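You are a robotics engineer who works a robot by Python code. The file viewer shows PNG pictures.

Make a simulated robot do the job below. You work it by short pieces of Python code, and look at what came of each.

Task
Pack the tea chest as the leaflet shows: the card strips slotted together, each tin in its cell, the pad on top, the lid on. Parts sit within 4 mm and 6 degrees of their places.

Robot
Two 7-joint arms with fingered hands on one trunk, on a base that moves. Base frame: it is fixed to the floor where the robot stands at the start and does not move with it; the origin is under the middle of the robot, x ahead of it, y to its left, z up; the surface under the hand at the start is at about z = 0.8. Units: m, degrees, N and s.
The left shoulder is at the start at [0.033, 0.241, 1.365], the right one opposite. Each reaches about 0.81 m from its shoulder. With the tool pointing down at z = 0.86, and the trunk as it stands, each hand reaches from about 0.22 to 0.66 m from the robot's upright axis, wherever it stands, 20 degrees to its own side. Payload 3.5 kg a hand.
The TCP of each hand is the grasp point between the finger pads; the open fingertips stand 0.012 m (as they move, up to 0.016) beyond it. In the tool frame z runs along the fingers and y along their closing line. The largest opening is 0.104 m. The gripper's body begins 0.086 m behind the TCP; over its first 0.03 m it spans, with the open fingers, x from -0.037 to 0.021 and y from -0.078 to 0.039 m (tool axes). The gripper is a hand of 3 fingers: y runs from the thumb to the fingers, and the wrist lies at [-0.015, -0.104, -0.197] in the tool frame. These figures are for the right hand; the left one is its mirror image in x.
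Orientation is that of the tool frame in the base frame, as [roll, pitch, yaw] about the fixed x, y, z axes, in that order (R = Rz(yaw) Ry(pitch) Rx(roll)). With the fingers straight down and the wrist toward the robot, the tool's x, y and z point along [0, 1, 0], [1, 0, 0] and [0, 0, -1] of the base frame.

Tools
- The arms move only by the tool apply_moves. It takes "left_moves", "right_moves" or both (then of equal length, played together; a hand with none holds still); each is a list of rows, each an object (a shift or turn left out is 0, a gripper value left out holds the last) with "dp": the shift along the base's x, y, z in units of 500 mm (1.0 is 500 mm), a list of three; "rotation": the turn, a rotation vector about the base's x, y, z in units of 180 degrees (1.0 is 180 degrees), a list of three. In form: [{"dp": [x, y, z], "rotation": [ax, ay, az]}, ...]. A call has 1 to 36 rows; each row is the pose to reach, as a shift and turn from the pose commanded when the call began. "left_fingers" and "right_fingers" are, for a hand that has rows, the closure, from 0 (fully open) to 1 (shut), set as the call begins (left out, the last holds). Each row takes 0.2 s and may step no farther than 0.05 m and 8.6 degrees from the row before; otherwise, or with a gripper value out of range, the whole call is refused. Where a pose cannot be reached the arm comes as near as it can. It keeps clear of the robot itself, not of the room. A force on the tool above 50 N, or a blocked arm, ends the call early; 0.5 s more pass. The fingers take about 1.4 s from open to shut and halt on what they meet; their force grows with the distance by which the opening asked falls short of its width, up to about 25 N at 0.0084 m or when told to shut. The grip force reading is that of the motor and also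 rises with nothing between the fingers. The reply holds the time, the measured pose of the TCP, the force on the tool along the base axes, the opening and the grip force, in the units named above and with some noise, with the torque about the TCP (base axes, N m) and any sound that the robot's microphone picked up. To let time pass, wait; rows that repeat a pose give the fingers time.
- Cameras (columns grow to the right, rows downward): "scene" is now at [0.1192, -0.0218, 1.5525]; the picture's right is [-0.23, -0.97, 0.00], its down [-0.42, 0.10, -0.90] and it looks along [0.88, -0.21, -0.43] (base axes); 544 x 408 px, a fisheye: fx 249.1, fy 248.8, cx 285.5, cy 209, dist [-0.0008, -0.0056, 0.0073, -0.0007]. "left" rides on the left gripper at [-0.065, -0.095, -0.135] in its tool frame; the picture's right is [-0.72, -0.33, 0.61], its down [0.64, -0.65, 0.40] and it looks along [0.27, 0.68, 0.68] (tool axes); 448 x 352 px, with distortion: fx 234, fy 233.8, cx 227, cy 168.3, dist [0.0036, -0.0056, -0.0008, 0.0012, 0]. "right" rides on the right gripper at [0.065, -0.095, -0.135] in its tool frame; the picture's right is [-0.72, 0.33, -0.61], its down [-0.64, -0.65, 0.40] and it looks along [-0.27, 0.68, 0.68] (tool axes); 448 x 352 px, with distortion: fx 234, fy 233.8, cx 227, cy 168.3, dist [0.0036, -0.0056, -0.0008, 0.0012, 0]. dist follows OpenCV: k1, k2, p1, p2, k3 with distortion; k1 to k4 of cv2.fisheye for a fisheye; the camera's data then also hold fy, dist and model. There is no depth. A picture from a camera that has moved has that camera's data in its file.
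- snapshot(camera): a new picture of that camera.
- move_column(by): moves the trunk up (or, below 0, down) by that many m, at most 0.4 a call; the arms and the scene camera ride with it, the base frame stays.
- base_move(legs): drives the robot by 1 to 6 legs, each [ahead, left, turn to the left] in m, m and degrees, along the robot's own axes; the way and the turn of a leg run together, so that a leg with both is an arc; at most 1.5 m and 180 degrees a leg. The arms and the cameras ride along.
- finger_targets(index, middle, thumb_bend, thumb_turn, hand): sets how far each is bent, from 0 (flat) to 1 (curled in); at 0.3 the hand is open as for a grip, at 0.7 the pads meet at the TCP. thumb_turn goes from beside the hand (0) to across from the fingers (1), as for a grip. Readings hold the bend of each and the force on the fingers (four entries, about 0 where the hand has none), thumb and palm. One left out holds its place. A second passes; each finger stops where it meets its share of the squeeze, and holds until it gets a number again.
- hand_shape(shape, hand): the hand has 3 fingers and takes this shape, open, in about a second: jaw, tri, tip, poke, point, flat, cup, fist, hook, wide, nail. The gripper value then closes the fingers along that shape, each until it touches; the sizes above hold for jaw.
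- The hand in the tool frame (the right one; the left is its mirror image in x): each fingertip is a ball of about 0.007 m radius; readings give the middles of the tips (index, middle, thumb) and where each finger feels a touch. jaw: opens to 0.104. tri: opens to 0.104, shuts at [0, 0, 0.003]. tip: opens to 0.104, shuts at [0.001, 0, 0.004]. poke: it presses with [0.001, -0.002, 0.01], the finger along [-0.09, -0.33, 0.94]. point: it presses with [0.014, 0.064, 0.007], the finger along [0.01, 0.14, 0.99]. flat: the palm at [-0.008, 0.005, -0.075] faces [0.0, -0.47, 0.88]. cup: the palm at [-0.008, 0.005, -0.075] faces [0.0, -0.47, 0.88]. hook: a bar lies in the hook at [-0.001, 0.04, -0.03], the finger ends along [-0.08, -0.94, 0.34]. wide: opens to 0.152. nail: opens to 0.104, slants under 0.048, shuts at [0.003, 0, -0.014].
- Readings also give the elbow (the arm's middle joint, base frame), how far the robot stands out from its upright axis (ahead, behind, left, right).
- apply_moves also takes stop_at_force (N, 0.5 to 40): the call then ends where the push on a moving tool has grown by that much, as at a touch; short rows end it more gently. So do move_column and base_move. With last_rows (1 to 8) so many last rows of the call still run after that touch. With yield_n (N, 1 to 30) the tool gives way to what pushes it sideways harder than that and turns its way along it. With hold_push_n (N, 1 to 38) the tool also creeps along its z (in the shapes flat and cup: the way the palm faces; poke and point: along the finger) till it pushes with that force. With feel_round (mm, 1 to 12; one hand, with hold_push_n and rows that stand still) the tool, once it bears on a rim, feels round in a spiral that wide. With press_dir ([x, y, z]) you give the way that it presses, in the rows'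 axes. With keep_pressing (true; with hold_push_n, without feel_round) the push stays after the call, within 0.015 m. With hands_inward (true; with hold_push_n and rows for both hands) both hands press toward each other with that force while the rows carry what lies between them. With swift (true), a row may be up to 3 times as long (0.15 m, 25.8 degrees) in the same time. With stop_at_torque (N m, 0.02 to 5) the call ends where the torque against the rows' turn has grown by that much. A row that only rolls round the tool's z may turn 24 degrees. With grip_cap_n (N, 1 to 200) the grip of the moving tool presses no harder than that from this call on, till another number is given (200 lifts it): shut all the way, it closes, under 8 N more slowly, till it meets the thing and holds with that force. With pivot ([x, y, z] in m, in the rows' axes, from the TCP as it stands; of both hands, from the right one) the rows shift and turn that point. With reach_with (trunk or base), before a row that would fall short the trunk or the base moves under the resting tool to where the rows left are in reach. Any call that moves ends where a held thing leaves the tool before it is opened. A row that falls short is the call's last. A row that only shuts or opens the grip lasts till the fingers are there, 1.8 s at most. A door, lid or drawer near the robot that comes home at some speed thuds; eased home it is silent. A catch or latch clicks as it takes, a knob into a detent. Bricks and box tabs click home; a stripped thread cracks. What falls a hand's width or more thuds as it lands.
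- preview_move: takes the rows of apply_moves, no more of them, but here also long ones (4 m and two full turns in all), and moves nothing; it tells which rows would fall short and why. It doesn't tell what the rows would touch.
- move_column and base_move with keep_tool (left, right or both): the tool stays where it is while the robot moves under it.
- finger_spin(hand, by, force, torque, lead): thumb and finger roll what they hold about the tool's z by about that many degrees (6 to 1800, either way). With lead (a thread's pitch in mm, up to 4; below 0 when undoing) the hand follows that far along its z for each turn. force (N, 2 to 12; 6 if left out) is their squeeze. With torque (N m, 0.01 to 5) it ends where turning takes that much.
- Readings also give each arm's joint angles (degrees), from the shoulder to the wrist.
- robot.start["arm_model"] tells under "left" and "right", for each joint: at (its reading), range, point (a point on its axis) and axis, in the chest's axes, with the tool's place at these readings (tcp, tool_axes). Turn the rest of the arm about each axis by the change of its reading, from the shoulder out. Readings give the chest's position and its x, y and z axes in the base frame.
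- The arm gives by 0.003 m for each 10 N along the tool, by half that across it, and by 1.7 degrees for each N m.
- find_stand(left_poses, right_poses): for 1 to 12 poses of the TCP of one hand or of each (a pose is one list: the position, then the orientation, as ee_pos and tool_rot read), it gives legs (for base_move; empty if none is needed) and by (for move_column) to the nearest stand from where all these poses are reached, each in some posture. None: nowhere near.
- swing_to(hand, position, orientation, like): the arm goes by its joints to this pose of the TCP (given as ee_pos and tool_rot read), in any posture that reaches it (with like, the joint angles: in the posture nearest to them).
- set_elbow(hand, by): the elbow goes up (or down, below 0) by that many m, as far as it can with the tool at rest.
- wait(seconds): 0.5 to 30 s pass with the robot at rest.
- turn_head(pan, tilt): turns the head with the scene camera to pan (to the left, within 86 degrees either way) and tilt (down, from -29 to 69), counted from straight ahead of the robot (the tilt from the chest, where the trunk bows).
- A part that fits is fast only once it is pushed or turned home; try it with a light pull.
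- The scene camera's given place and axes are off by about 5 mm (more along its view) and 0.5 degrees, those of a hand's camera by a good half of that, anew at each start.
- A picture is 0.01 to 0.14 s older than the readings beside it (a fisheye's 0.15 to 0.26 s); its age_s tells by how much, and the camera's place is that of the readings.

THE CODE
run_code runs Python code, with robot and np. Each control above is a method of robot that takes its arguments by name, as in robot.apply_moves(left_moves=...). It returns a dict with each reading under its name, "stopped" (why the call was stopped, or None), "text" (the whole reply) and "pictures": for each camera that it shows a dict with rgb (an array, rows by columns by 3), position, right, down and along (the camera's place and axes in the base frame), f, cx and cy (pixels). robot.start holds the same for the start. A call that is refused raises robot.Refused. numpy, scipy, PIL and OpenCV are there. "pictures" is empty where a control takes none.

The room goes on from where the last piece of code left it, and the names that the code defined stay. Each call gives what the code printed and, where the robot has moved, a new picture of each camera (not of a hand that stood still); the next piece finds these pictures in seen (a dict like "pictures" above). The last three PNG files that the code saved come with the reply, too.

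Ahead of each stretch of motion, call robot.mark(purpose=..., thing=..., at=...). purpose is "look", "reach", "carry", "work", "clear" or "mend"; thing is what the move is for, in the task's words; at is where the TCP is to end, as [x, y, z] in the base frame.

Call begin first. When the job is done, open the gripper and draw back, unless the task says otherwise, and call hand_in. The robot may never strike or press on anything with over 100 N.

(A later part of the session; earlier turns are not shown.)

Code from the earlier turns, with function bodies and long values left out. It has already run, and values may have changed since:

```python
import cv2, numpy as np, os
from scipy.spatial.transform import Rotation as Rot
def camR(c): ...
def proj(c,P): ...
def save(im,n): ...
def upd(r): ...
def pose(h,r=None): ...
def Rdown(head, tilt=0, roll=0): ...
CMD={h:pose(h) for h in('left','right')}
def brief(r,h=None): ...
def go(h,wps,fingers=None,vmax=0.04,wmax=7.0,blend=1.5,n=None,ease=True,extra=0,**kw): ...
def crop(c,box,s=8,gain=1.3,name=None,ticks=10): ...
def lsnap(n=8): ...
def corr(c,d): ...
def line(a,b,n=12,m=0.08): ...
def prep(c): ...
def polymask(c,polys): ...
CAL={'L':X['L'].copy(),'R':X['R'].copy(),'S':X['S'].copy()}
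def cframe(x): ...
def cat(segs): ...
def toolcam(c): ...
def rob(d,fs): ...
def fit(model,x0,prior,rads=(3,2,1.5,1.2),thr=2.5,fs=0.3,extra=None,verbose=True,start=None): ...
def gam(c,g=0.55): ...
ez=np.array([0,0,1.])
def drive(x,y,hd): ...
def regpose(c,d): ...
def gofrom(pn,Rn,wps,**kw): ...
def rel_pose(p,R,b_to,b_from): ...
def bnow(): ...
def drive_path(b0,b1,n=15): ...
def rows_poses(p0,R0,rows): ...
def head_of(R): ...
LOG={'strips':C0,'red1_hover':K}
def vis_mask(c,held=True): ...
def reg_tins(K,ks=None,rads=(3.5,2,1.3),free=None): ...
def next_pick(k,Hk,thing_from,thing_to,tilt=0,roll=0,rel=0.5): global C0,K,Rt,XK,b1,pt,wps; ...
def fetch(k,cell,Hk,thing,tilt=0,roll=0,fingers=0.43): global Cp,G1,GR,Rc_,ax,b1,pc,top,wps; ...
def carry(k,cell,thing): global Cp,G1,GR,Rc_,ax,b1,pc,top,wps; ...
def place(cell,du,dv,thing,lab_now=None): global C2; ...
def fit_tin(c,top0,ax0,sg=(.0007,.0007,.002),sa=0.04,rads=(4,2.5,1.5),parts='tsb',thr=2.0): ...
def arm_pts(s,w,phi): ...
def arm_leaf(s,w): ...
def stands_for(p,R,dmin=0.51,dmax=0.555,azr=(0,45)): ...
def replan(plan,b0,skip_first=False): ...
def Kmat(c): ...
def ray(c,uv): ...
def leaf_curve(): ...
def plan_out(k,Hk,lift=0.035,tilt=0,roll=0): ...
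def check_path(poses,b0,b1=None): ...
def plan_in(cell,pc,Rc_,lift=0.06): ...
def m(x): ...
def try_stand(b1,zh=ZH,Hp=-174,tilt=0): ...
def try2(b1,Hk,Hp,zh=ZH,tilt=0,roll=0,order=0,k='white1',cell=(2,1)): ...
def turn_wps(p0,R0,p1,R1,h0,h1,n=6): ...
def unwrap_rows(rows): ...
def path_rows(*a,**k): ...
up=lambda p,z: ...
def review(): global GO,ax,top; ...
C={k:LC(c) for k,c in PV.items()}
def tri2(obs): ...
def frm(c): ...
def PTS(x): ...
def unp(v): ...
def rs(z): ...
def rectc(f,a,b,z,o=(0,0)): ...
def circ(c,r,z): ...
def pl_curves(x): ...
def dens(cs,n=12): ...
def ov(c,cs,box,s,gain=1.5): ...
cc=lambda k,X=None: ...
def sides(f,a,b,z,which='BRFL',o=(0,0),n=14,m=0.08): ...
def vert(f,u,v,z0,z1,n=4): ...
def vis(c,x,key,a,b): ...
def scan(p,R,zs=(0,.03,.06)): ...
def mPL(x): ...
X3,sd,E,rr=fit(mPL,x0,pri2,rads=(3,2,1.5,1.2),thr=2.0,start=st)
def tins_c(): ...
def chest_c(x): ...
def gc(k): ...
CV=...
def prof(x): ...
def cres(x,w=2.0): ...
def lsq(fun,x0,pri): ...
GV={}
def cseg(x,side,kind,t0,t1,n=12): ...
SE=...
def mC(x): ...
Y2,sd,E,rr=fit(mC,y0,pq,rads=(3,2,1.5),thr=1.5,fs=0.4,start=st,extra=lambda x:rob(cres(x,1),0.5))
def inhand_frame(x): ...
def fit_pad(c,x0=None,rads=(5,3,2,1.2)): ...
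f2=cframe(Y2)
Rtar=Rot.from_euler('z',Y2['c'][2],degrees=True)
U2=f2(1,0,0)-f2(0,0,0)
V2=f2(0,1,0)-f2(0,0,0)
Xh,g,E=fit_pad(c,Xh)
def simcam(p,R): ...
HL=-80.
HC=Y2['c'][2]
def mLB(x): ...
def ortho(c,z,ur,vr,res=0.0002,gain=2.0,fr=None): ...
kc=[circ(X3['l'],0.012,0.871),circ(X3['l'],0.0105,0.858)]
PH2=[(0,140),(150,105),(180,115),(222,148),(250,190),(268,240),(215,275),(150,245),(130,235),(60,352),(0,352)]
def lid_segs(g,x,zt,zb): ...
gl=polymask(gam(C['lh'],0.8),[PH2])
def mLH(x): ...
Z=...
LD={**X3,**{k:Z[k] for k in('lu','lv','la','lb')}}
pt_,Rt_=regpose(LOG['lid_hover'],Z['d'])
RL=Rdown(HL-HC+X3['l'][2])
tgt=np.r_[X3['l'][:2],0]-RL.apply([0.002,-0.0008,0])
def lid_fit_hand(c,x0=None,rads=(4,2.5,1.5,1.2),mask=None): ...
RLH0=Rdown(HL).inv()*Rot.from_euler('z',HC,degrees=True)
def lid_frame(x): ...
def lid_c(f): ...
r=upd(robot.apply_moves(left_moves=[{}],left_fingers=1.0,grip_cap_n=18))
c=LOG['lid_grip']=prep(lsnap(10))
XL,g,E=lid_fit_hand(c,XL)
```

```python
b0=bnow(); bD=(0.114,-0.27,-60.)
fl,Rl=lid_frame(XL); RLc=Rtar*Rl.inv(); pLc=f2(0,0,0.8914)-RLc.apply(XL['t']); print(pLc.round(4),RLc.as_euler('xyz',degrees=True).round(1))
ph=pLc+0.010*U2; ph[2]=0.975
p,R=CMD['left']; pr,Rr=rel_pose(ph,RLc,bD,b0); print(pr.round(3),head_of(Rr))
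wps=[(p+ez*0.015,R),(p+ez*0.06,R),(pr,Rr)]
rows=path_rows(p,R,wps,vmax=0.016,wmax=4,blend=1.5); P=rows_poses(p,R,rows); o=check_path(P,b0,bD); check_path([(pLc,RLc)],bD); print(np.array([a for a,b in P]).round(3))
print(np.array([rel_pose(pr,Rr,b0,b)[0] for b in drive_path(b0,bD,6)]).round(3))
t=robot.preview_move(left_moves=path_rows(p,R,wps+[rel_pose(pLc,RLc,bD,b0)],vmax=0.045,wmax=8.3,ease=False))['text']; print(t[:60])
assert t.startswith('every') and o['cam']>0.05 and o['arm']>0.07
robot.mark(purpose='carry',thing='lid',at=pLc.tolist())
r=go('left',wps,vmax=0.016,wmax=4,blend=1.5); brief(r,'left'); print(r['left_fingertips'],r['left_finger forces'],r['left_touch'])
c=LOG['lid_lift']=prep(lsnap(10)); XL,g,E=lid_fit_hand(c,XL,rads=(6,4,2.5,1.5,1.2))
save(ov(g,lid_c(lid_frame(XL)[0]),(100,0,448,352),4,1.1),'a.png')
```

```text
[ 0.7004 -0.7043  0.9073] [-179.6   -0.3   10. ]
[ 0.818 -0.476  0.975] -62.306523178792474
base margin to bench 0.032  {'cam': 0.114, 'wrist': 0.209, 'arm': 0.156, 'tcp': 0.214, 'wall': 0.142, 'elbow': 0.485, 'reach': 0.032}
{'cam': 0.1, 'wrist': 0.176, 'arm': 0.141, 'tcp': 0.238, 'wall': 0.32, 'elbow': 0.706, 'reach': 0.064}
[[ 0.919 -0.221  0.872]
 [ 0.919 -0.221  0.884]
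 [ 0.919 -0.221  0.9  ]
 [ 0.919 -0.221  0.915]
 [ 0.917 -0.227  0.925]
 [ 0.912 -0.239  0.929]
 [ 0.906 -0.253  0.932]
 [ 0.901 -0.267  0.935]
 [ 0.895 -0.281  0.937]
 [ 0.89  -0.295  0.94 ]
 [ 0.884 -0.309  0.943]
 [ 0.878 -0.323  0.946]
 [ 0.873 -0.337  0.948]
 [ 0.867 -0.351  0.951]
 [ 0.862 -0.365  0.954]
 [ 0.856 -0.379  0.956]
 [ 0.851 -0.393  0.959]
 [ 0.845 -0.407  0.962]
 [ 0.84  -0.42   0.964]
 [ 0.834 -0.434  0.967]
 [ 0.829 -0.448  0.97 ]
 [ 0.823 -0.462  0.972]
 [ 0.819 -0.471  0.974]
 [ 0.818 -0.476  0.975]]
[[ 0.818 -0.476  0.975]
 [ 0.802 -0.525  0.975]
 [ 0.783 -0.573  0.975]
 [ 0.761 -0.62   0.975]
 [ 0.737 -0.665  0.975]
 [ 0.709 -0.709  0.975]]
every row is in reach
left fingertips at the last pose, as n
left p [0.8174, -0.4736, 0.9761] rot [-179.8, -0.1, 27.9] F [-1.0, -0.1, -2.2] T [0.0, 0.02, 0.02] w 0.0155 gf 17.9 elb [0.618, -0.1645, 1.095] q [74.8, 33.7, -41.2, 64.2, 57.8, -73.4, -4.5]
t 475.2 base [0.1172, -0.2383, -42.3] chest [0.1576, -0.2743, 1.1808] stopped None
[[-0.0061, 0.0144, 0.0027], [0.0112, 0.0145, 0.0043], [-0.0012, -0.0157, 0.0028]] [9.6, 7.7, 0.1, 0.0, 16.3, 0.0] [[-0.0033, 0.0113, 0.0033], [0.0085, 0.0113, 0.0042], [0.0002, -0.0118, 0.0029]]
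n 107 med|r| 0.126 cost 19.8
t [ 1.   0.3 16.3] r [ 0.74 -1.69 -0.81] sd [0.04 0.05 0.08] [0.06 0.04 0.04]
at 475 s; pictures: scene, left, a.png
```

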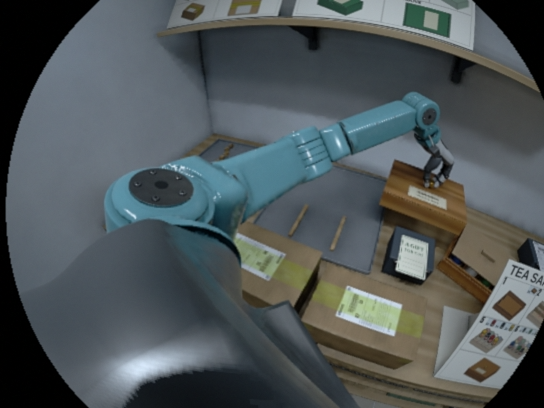

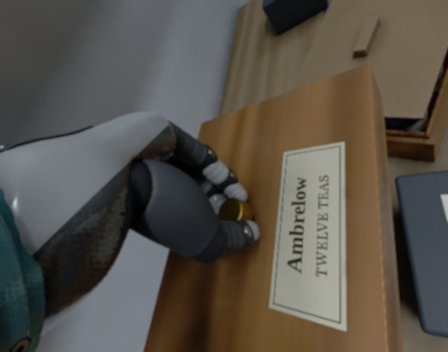

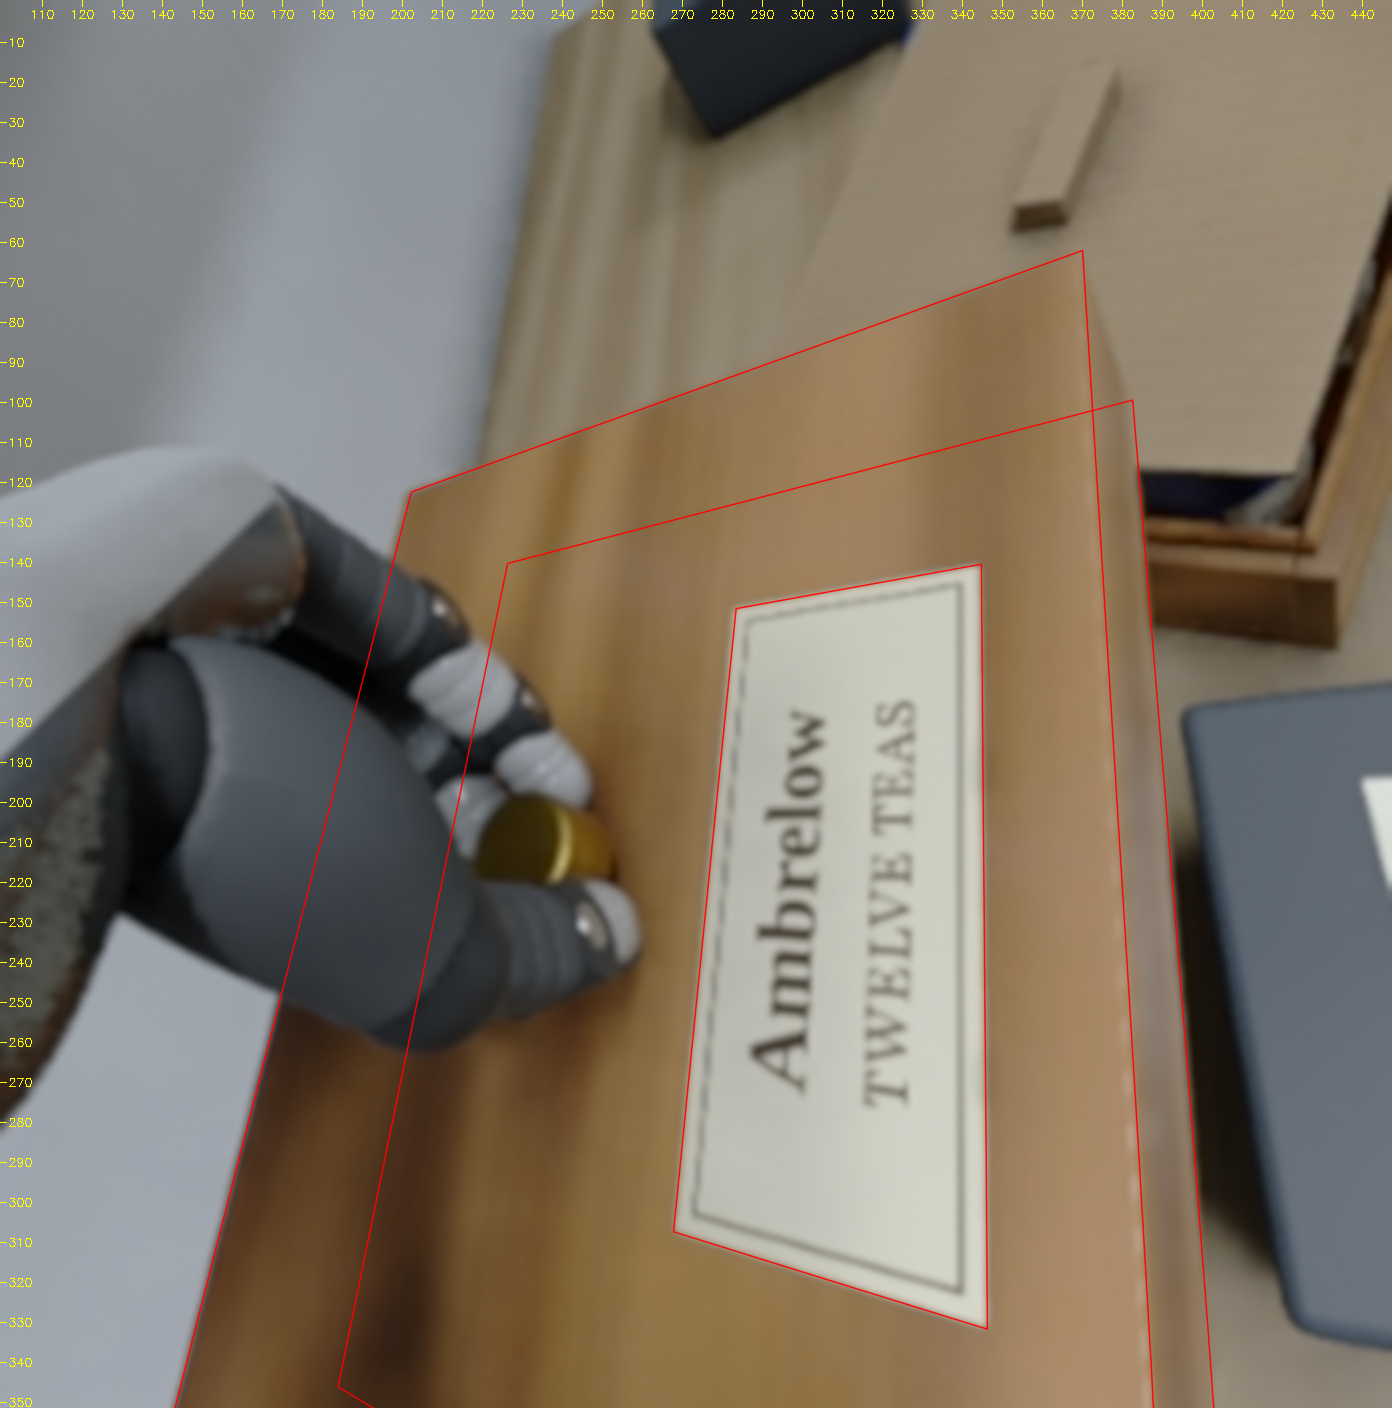

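```python
LOG['lid_lift']=prep(lsnap(24)); CV['lid_lift']=corr(LOG['lid_lift'],CAL['L']); g=gam(CV['lid_lift'],0.6); polymask(g,[[(0,110),(200,115),(372,57),(387,98),(408,352),(0,352)]]); GV['lid_lift']=g
def mLL(x):
    c=corr(g,x['d']); fp=frm(x['p'])
    segs=[cseg(Y2,'L','b',-.085,-.04,10),cseg(Y2,'L','s',-.085,-.04,10),cseg(Y2,'F','s',.06,.112,10),cseg(Y2,'F','i',.02,.09,10),vert(f2,-Y2['ai']-Y2['tw'],Y2['bi']+Y2['tw'],0.803,0.843,8)]
    segs+=sides(fp,X3['pa'],X3['pb'],x['z'],'LBF',n=24)+sides(fp,.007,.0248,x['z']+.0108,'LBF',n=6,m=.2)+sides(fp,.007,.0248,x['z'],'L',n=4,m=.2)
    return [(c,*cat(segs),0.8)]
Z,sd,E,rr=fit(mLL,dict(d=np.zeros(6),p=np.r_[f2(-.002,.001,0)[:2],HC],z=0.8736),dict(d=[.0015]*3+[.003]*3,p=[.004,.004,2],z=.0005),rads=(3,2,1.5),thr=1.0,fs=0.4)
d=np.r_[Z['p'][:2],0]-f2(0,0,0); print((Z['d']*1e3).round(1),'pad u,v',(1e3*np.array([d@U2,d@V2])).round(1),'yaw',round(Z['p'][2]-Y2['c'][2],2),Z['z'],sd['p'])
d=CV['lid_lift']['position']-f2(0,0,0); print('cam u,v',d@U2,d@V2)
c=corr(CV['lid_lift'],Z['d']); fp=frm(Z['p'])
save(np.hstack([crop(c,(380,50,448,170),9,2.2),ov(c,chest_c(Y2)+[rectc(fp,X3['pa'],X3['pb'],Z['z'])],(380,50,448,170),9,2.2)]),'a.png')
```

```text
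n 84 med|r| 0.238 cost 25.7
[ 0.  -0.5  0.5 -3.   0.3 -3.9] pad u,v [-1.4  1.8] yaw 0.08 0.8735447025448018 [0.0003 0.0004 0.1806]
cam u,v -0.12137415505175746 0.2562126960989409
at 475 s; pictures: a.png
```

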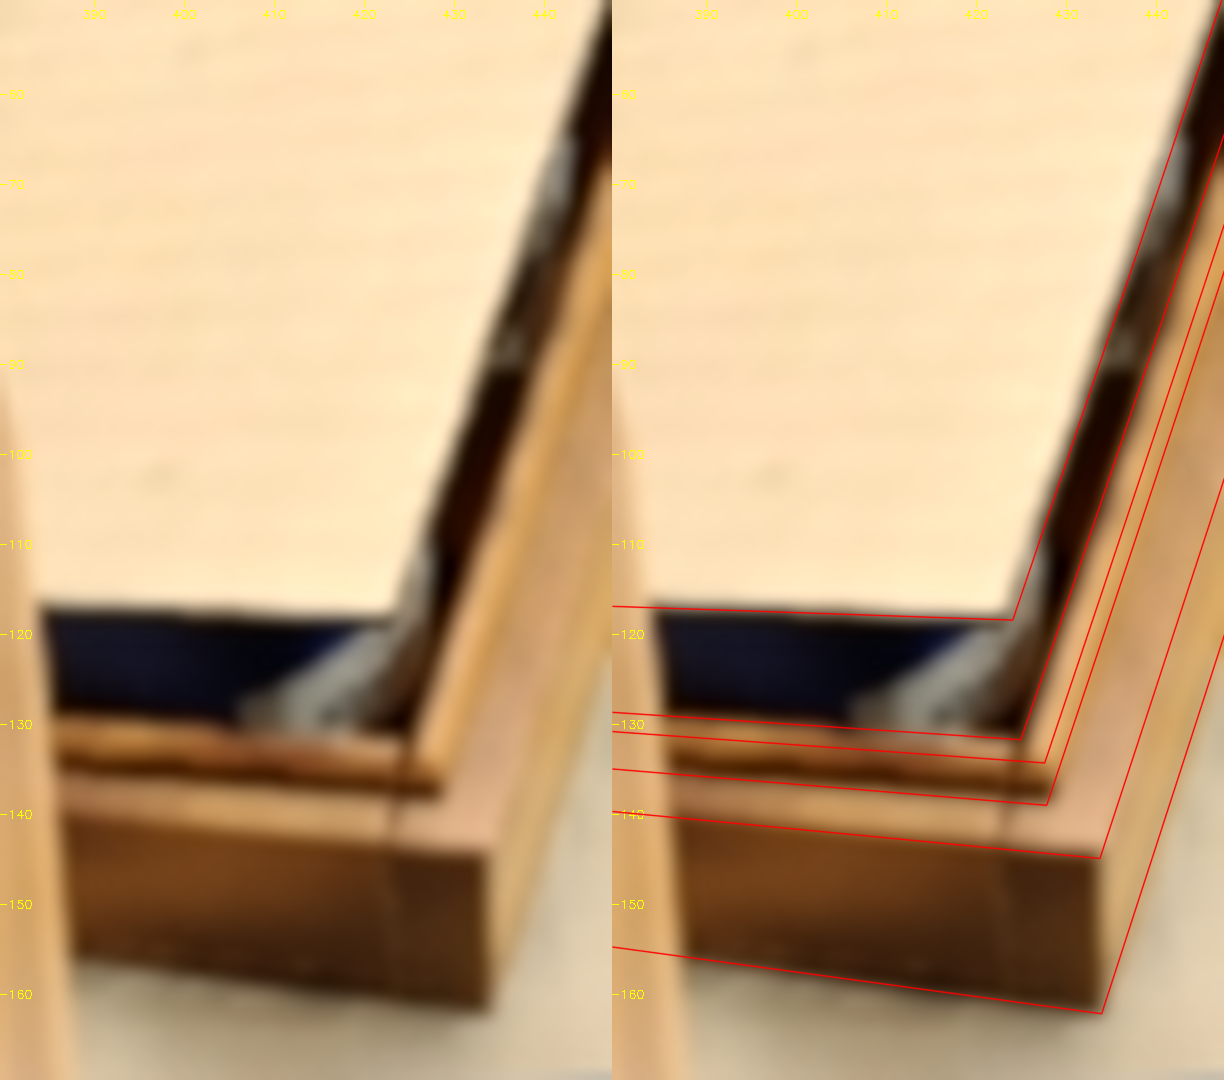

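```python
r=drive(*bD); brief(r,'left'); print(r['left_finger forces'])
c=LOG['lid_cell']=prep(lsnap(24)); XL,g,E=lid_fit_hand(c,XL,rads=(6,4,2.5,1.5,1.2))
CV['lid_cell']=corr(c,CAL['L'])
save(np.hstack([crop(c,(350,40,448,352),4,2.0),ov(CV['lid_cell'],chest_c(Y2),(350,40,448,352),4,2.0),ov(g,lid_c(lid_frame(XL)[0]),(350,40,448,352),4,1.4)]),'a.png')
```

```text
left p [0.7064, -0.709, 0.975] rot [-179.7, -0.1, 10.0] F [-0.4, -0.4, -2.6] T [-0.05, 0.02, 0.0] w 0.0155 gf 18.2 elb [0.6113, -0.3488, 1.0945] q [74.8, 33.7, -41.2, 64.1, 57.8, -73.3, -4.5]
t 476.7 base [0.1148, -0.269, -60.1] chest [0.1397, -0.3171, 1.1815] stopped None
[9.5, 7.7, 0.0, 0.0, 16.2, 0.1]
n 97 med|r| 0.116 cost 24.2
t [ 1.1  0.3 16.3] r [ 0.61 -1.81 -1.06] sd [0.05 0.06 0.09] [0.07 0.05 0.05]
at 477 s; pictures: scene, right, left, a.png
```

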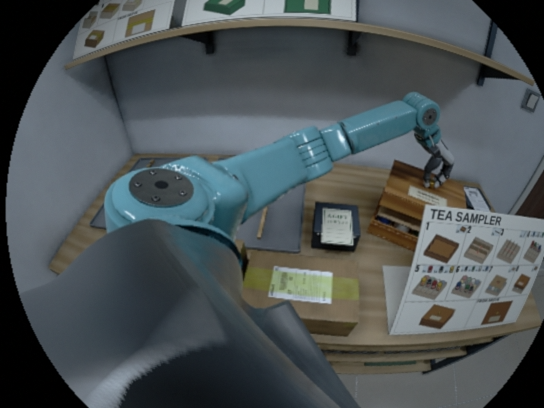

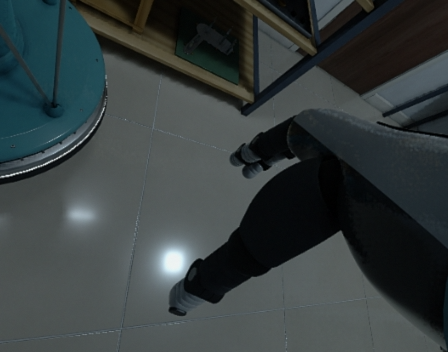

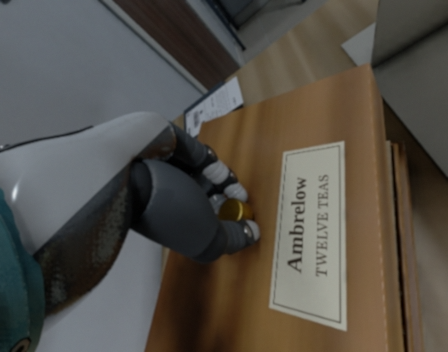

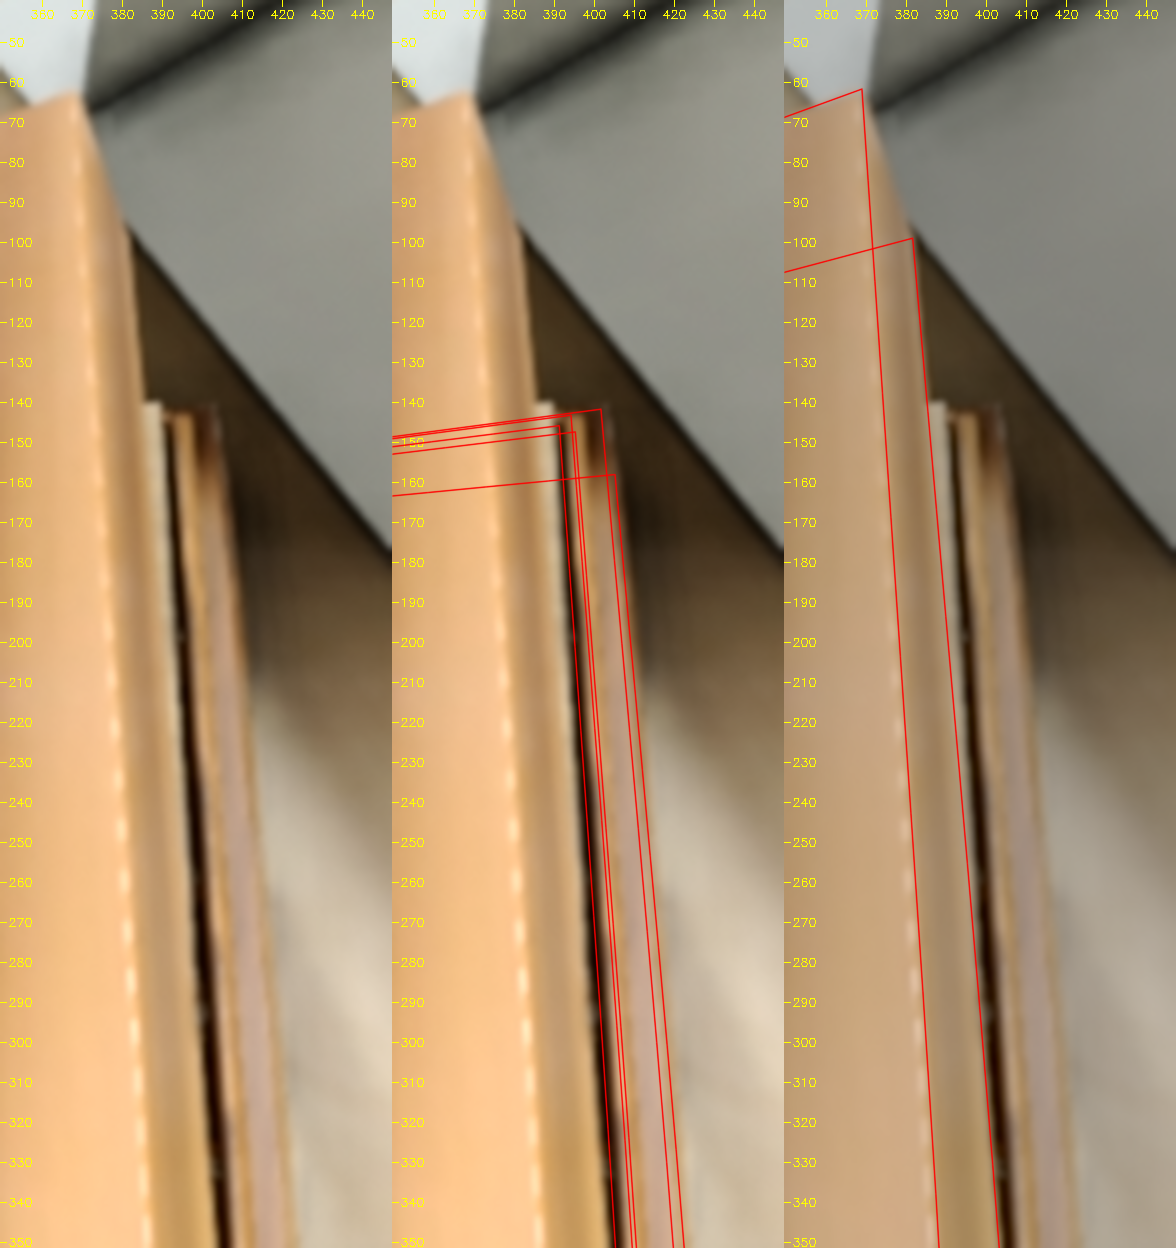

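```python
LIDM=lambda xb0,xb1:[(0,0),(368,0),(368,60),(xb0,99),(xb1,352),(0,352)]
g=gam(CV['lid_cell'],0.6); polymask(g,[LIDM(383.5,405)]); GV['lid_cell']=g
SE['lid_before']=[('L','b',-.05,.085),('L','s',-.05,.085),('L','i',-.05,.075),('L','l',-.05,.075)]
SE['lid_lift']=[('L','b',-.085,-.04),('L','s',-.085,-.04),('L','i',-.075,-.04),('L','l',-.08,-.04),('F','s',.06,.112),('F','i',.02,.09)]
SE['lid_cell']=[('F','i',-.1,-.02),('F','i',-.02,.06),('F','b',-.05,.07),('R','s',-.087,-.08)]
SE['pad_placed']=[('F','i',-.085,.0),('F','s',-.085,-.01),('R','s',-.05,.08)]
def segs_for(k,x):
    fc=cframe(x); fp=frm(x['p']); A_,B_=x['ai']+x['tw'],x['bi']+x['tw']
    segs=[cseg(x,*s,n=(3 if abs(s[3]-s[2])<0.012 else 12)) for s in SE[k]]
    if k=='lid_before': segs+=[vert(fc,A_,B_,x['z0'],x['zs'],8)]+sides(fp,.0785,.106,x['pz'],'LBR',n=24)+sides(fp,.007,.0248,x['pz']+.0108,'LBF',n=6,m=.2)
    if k=='lid_lift': segs+=[vert(fc,-A_,B_,x['z0'],x['zs'],8)]+sides(fp,.0785,.106,x['pz'],'LBF',n=24)+sides(fp,.007,.0248,x['pz']+.0108,'LBF',n=6,m=.2)
    if k in('lid_cell',): segs+=[line(fp(-.0785,-.1,x['pz']-.001),fp(-.0785,.03,x['pz']-.001),14,0),line(fp(-.0775,-.106,x['pz']),fp(-.0755,-.106,x['pz']),3,0)]
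    return segs
def mC2(x): return [(corr(GV[k],x['d'+k]),*cat(segs_for(k,x)),0.7) for k in SE]
y1_=dict(c=Y2['c'].copy(),ai=0.081,bi=0.1088,tl=0.003,tw=0.0087,zt=0.852,zs=0.844,z0=0.802,p=np.r_[f2(-.002,.0015,0)[:2],HC],pz=0.8736)
pq2=dict(c=[.003,.003,.5],ai=.0004,bi=.0004,tl=.001,tw=.0004,zt=.003,zs=.003,z0=.003,p=[.003,.003,1],pz=.0007)
st={}
for k in SE: y1_['d'+k]=np.zeros(6); pq2['d'+k]=[.0012]*3+[.003]*3; st['d'+k]=Y2.get('d'+k,np.zeros(6))
st['dpad_placed']=Y2['dpad_cell']; st['dlid_lift']=Z['d']; st['dlid_before']=np.array([1.7,.5,0,2,-1.3,-2.7])*1e-3
st['dlid_cell']=np.r_[camR(CV['lid_cell']).T@(0.0008*U2),0,0,0]
ex=lambda x:np.r_[rob(cres(x,1),0.5),(x['ai']+x['tw']-0.0897)/0.00015,(x['bi']+x['tw']-0.1177)/0.00015]
Y3,sd,E,rr=fit(mC2,y1_,pq2,rads=(2.5,2,1.5),thr=1.2,fs=0.4,start=st,extra=ex)
print({k:np.round(Y3[k],4).tolist() for k in Y3 if k[0]!='d'})
for k,r_ in zip(SE,rr): print(k,(Y3['d'+k]*1e3).round(1),len(r_),np.median(np.abs(r_)).round(2))
f3=cframe(Y3); U3=f3(1,0,0)-f3(0,0,0); V3=f3(0,1,0)-f3(0,0,0); d=np.r_[Y3['p'][:2],0]-f3(0,0,0); print('pad',d@U3,d@V3,Y3['p'][2]-Y3['c'][2])
c=corr(CV['lid_cell'],Y3['dlid_cell']); cs=chest_c(Y3)+[rectc(frm(Y3['p']),.0785,.106,Y3['pz'])]
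save(np.vstack([np.hstack([crop(c,b,16,2.5),ov(c,cs,b,16,2.5)]) for b in[(378,132,418,168),(392,300,432,325)]]),'a.png')
```

```text
n 842 med|r| 0.184 cost 305.2
{'c': [0.7023, -0.7046, -28.5794], 'ai': 0.0812, 'bi': 0.1092, 'tl': 0.0026, 'tw': 0.0085, 'zt': 0.852, 'zs': 0.8427, 'z0': 0.8021, 'p': [0.701, -0.7018, -28.7313], 'pz': 0.8736}
yellow2_placed [-1.6  0.2 -0.8 -2.9  3.4  0.9] 60 0.19
black2_placed [ 0.7  0.6 -0.7 -2.4  1.4  1.7] 45 0.09
green1_placed [ 0.9  0.4 -0.5 -2.1  0.5  1. ] 47 0.19
white1_cell [-1.1 -0.1 -0.1 -1.9  0.1 -1.2] 33 0.29
blue2_cell [ 0.4 -0.3  0.4  0.3 -0.4 -1.1] 64 0.34
blue2_placed [ 0.9  0.3  0.3 -1.1 -0.7 -0.5] 41 0.28
pad_before [ 0.2  0.4 -0.  -1.5 -0.3 -1. ] 48 0.09
pad_cell [-0.9 -0.9 -0.3 -1.6 -0.6 -1.4] 21 0.41
green1_cell [-0.1 -1.1 -0.1  2.4  1.4  0.3] 46 0.16
black2_cell [-0.3  0.6  0.3 -0.3  1.7  2.2] 46 0.17
yellow2_cell [ 0.6 -0.5  0.1 -0.5 -0.1 -1.5] 43 0.14
blue1_placed [-0.5 -0.6 -0.6  2.5  1.4  1. ] 22 0.32
blue1_cell [-0.1  0.1  0.   1.9  1.3  2.5] 22 0.23
pad_placed [ 0.2  0.   1.2  0.5 -1.7 -1.3] 27 0.1
lid_before [ 0.8  0.6  0.1  1.6 -0.4 -2.2] 124 0.16
lid_lift [-0.4 -0.3  0.6 -0.8  1.6 -0.9] 102 0.22
lid_cell [-0.4  0.1  0.4  0.8 -0.8  0.5] 51 0.12
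pad -0.002470992058740253 0.0018175988591640276 -0.1519202511057678
at 477 s; pictures: a.png
```

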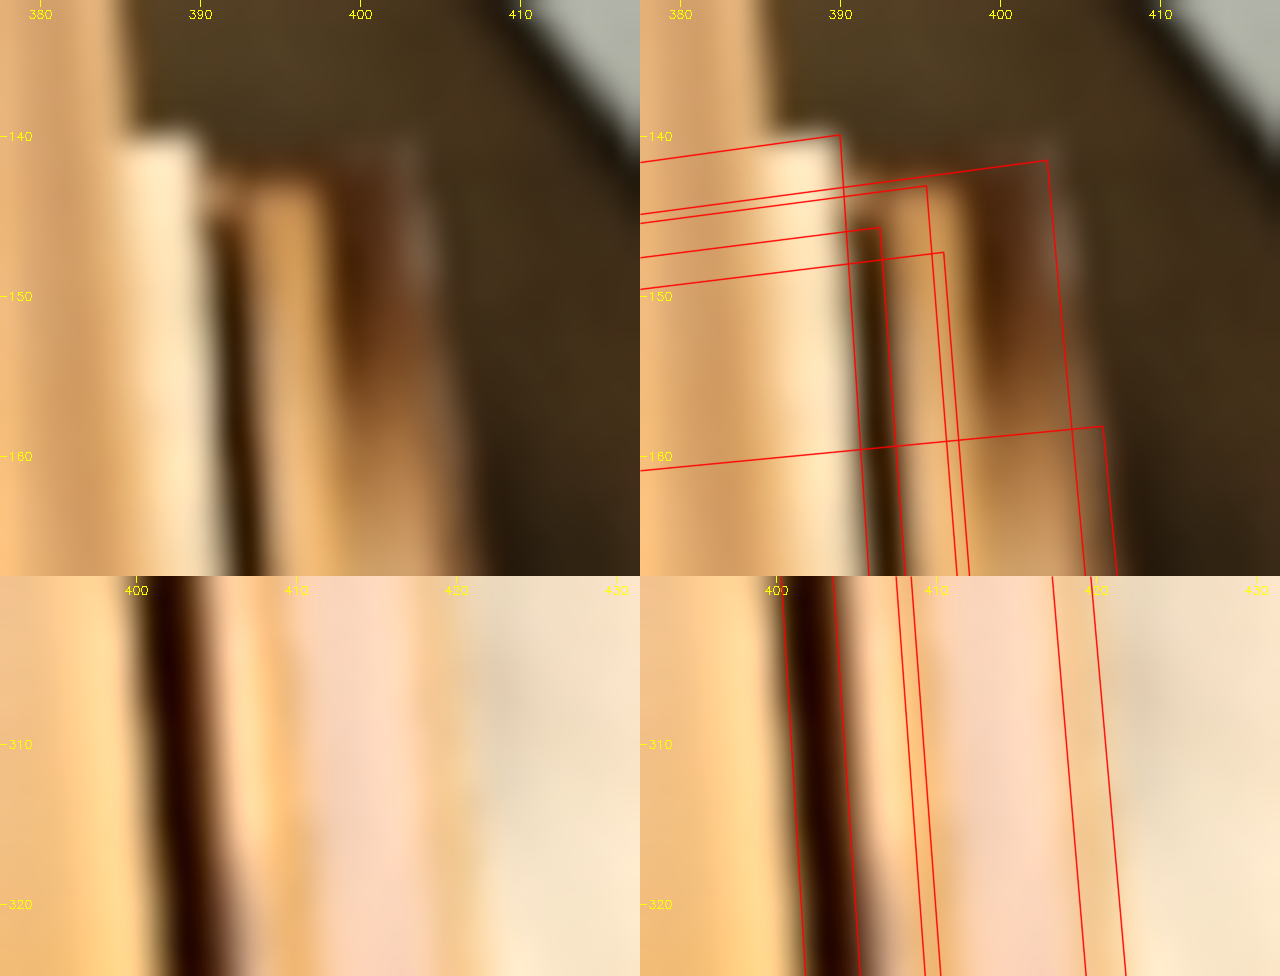

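```python
ims=[]
for k in ['pad_cell','pad_placed','lid_cell']:
    c=corr(CV[k],Y3['d'+k]); ims.append(ortho(c,0.8495,(-0.094,-0.068),(-0.125,0.075),res=0.00015,gain=3.5,fr=f3))
c=corr(CV['pad_before'],Y3['dpad_before']); ims.append(ortho(c,0.8495,(-0.094,-0.05),(-0.125,0.075),res=0.00015,gain=2.5,fr=f3))
c=corr(CV['green1_placed'],Y3['dgreen1_placed']); ims.append(ortho(c,0.8495,(-0.094,-0.05),(-0.125,0.075),res=0.00015,gain=2.5,fr=f3))
im=np.vstack(ims)
for v in(-.055,0,.055): 
    x=int((0.075-v)/0.00015); im[::6,x]=(0,255,0)
save(im,'a.png')
c=LOG['pad_placed']; pt_,Rt_=regpose(c,Y3['dpad_placed']); pw=pt_+Rt_.apply(Xh['t']); d=pw-f3(0,0,0); print('pad at set-down',d@U3,d@V3,pw[2])
```

```text
pad at set-down -0.0005169331800239744 0.0010372877331650788 0.8718842132227054
at 477 s; pictures: a.png
```

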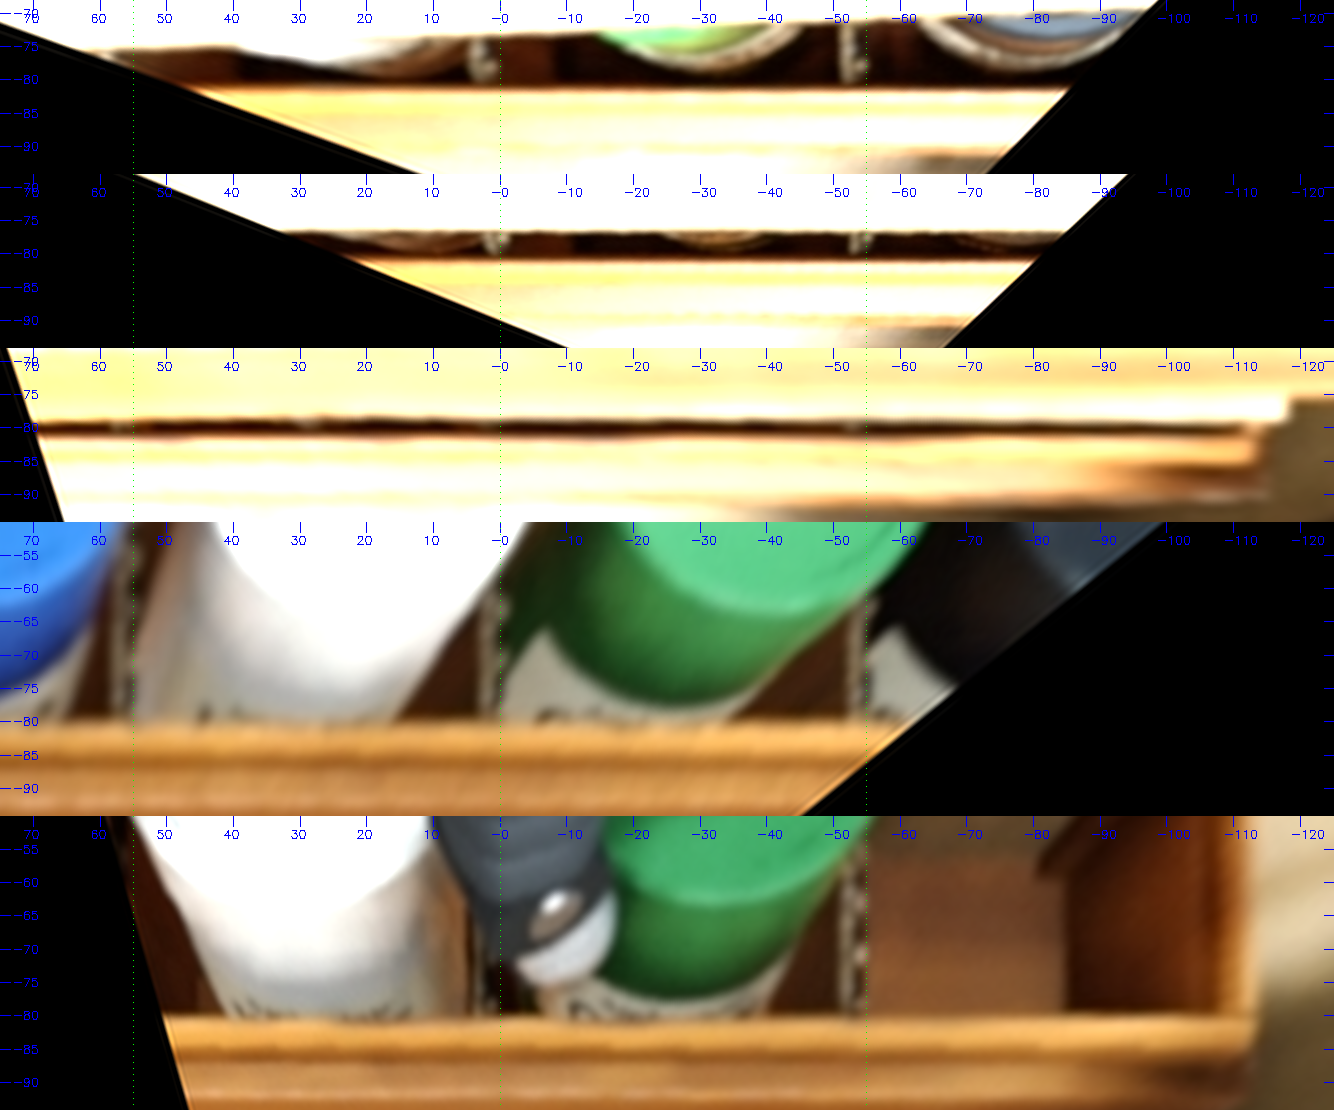

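```python
ims=[]
for k in ['blue2_cell','blue2_placed']:
    c=corr(CV[k],Y3['d'+k]); ims.append(ortho(c,0.8505,(-0.1,-0.03),(-0.13,0.13),res=0.0002,gain=2.5,fr=f3))
c=corr(CV['pad_before'],Y3['dpad_before']); ims.append(ortho(c,0.8505,(-0.1,-0.05),(-0.13,0.13),res=0.0002,gain=2.5,fr=f3))
im=np.vstack(ims)
for v in(-.1092,-.055,0,.055,.1092): 
    x=int((0.13-v)/0.0002); im[::6,x]=(0,255,0)
save(im,'a.png')
```

```text
at 477 s; pictures: a.png
```

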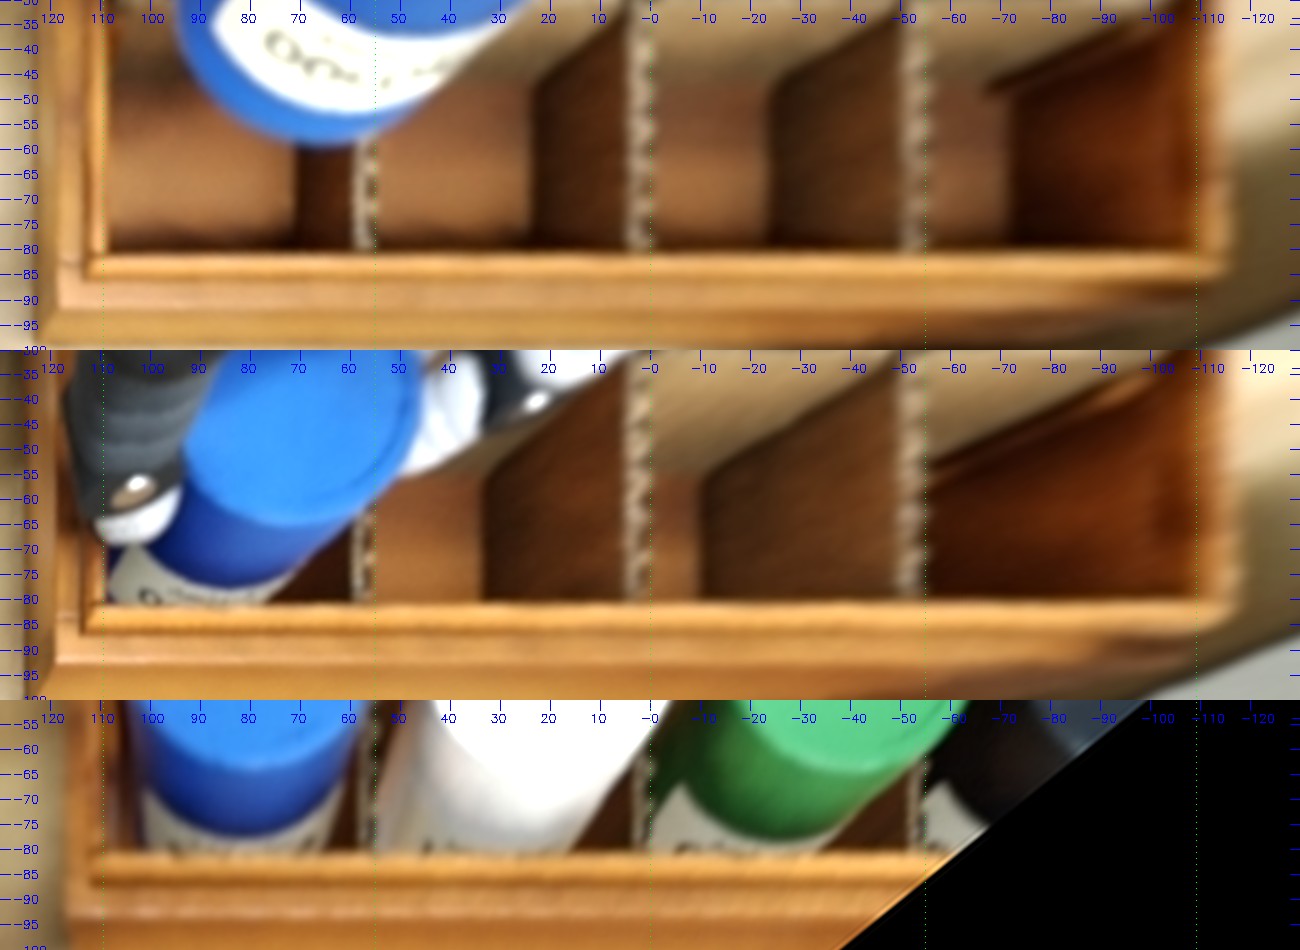

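```python
def face(c,P0,a,b,la_,lb_,res=0.0002,gain=4):
    A_,B_=np.meshgrid(np.arange(0,la_,res),np.arange(0,lb_,res)); P=P0+A_[...,None]*a+B_[...,None]*b
    q=np.nan_to_num(proj(c,P.reshape(-1,3)),nan=-10).reshape(*A_.shape,2).astype(np.float32)
    im=np.clip(cv2.remap(c['flt'].astype(np.float32),q[...,0],q[...,1],cv2.INTER_LANCZOS4)*gain,0,255).astype(np.uint8)
    for t in np.arange(0,la_,0.005): x=int(t/res); cv2.line(im,(x,0),(x,8 if round(t*200)%2 else 16),(0,0,255),1)
    for t in np.arange(0,lb_,0.005): y=int(t/res); cv2.line(im,(0,y),(8 if round(t*200)%2 else 16,y),(0,0,255),1)
    return im
gl_=frm(X3['l']); Ul=gl_(1,0,0)-gl_(0,0,0); Vl=gl_(0,1,0)-gl_(0,0,0)
ims=[face(corr(C[k],X3['d'+k]),gl_(X3['la']+.01,X3['lb'],X3['lz']+.005),-Ul,-ez,0.2,0.058,gain=gn) for k,gn in[('y1g',5),('y1',4),('r1',4),('k1',4)]]
save(np.vstack(ims),'a.png')
ims=[face(corr(C[k],X3['d'+k]),gl_(-X3['la'],X3['lb']+.01,X3['lz']+.005),-Vl,-ez,0.256,0.058,gain=gn) for k,gn in[('ph',2.5),('pl',2.5),('L7',3),('y1g',2.2)]]
save(np.vstack(ims),'b.png')
save(crop(LOG['pad_before'],(50,255,185,352),9,2.5),'c.png')
```

```text
at 477 s; pictures: a.png, b.png, c.png
```

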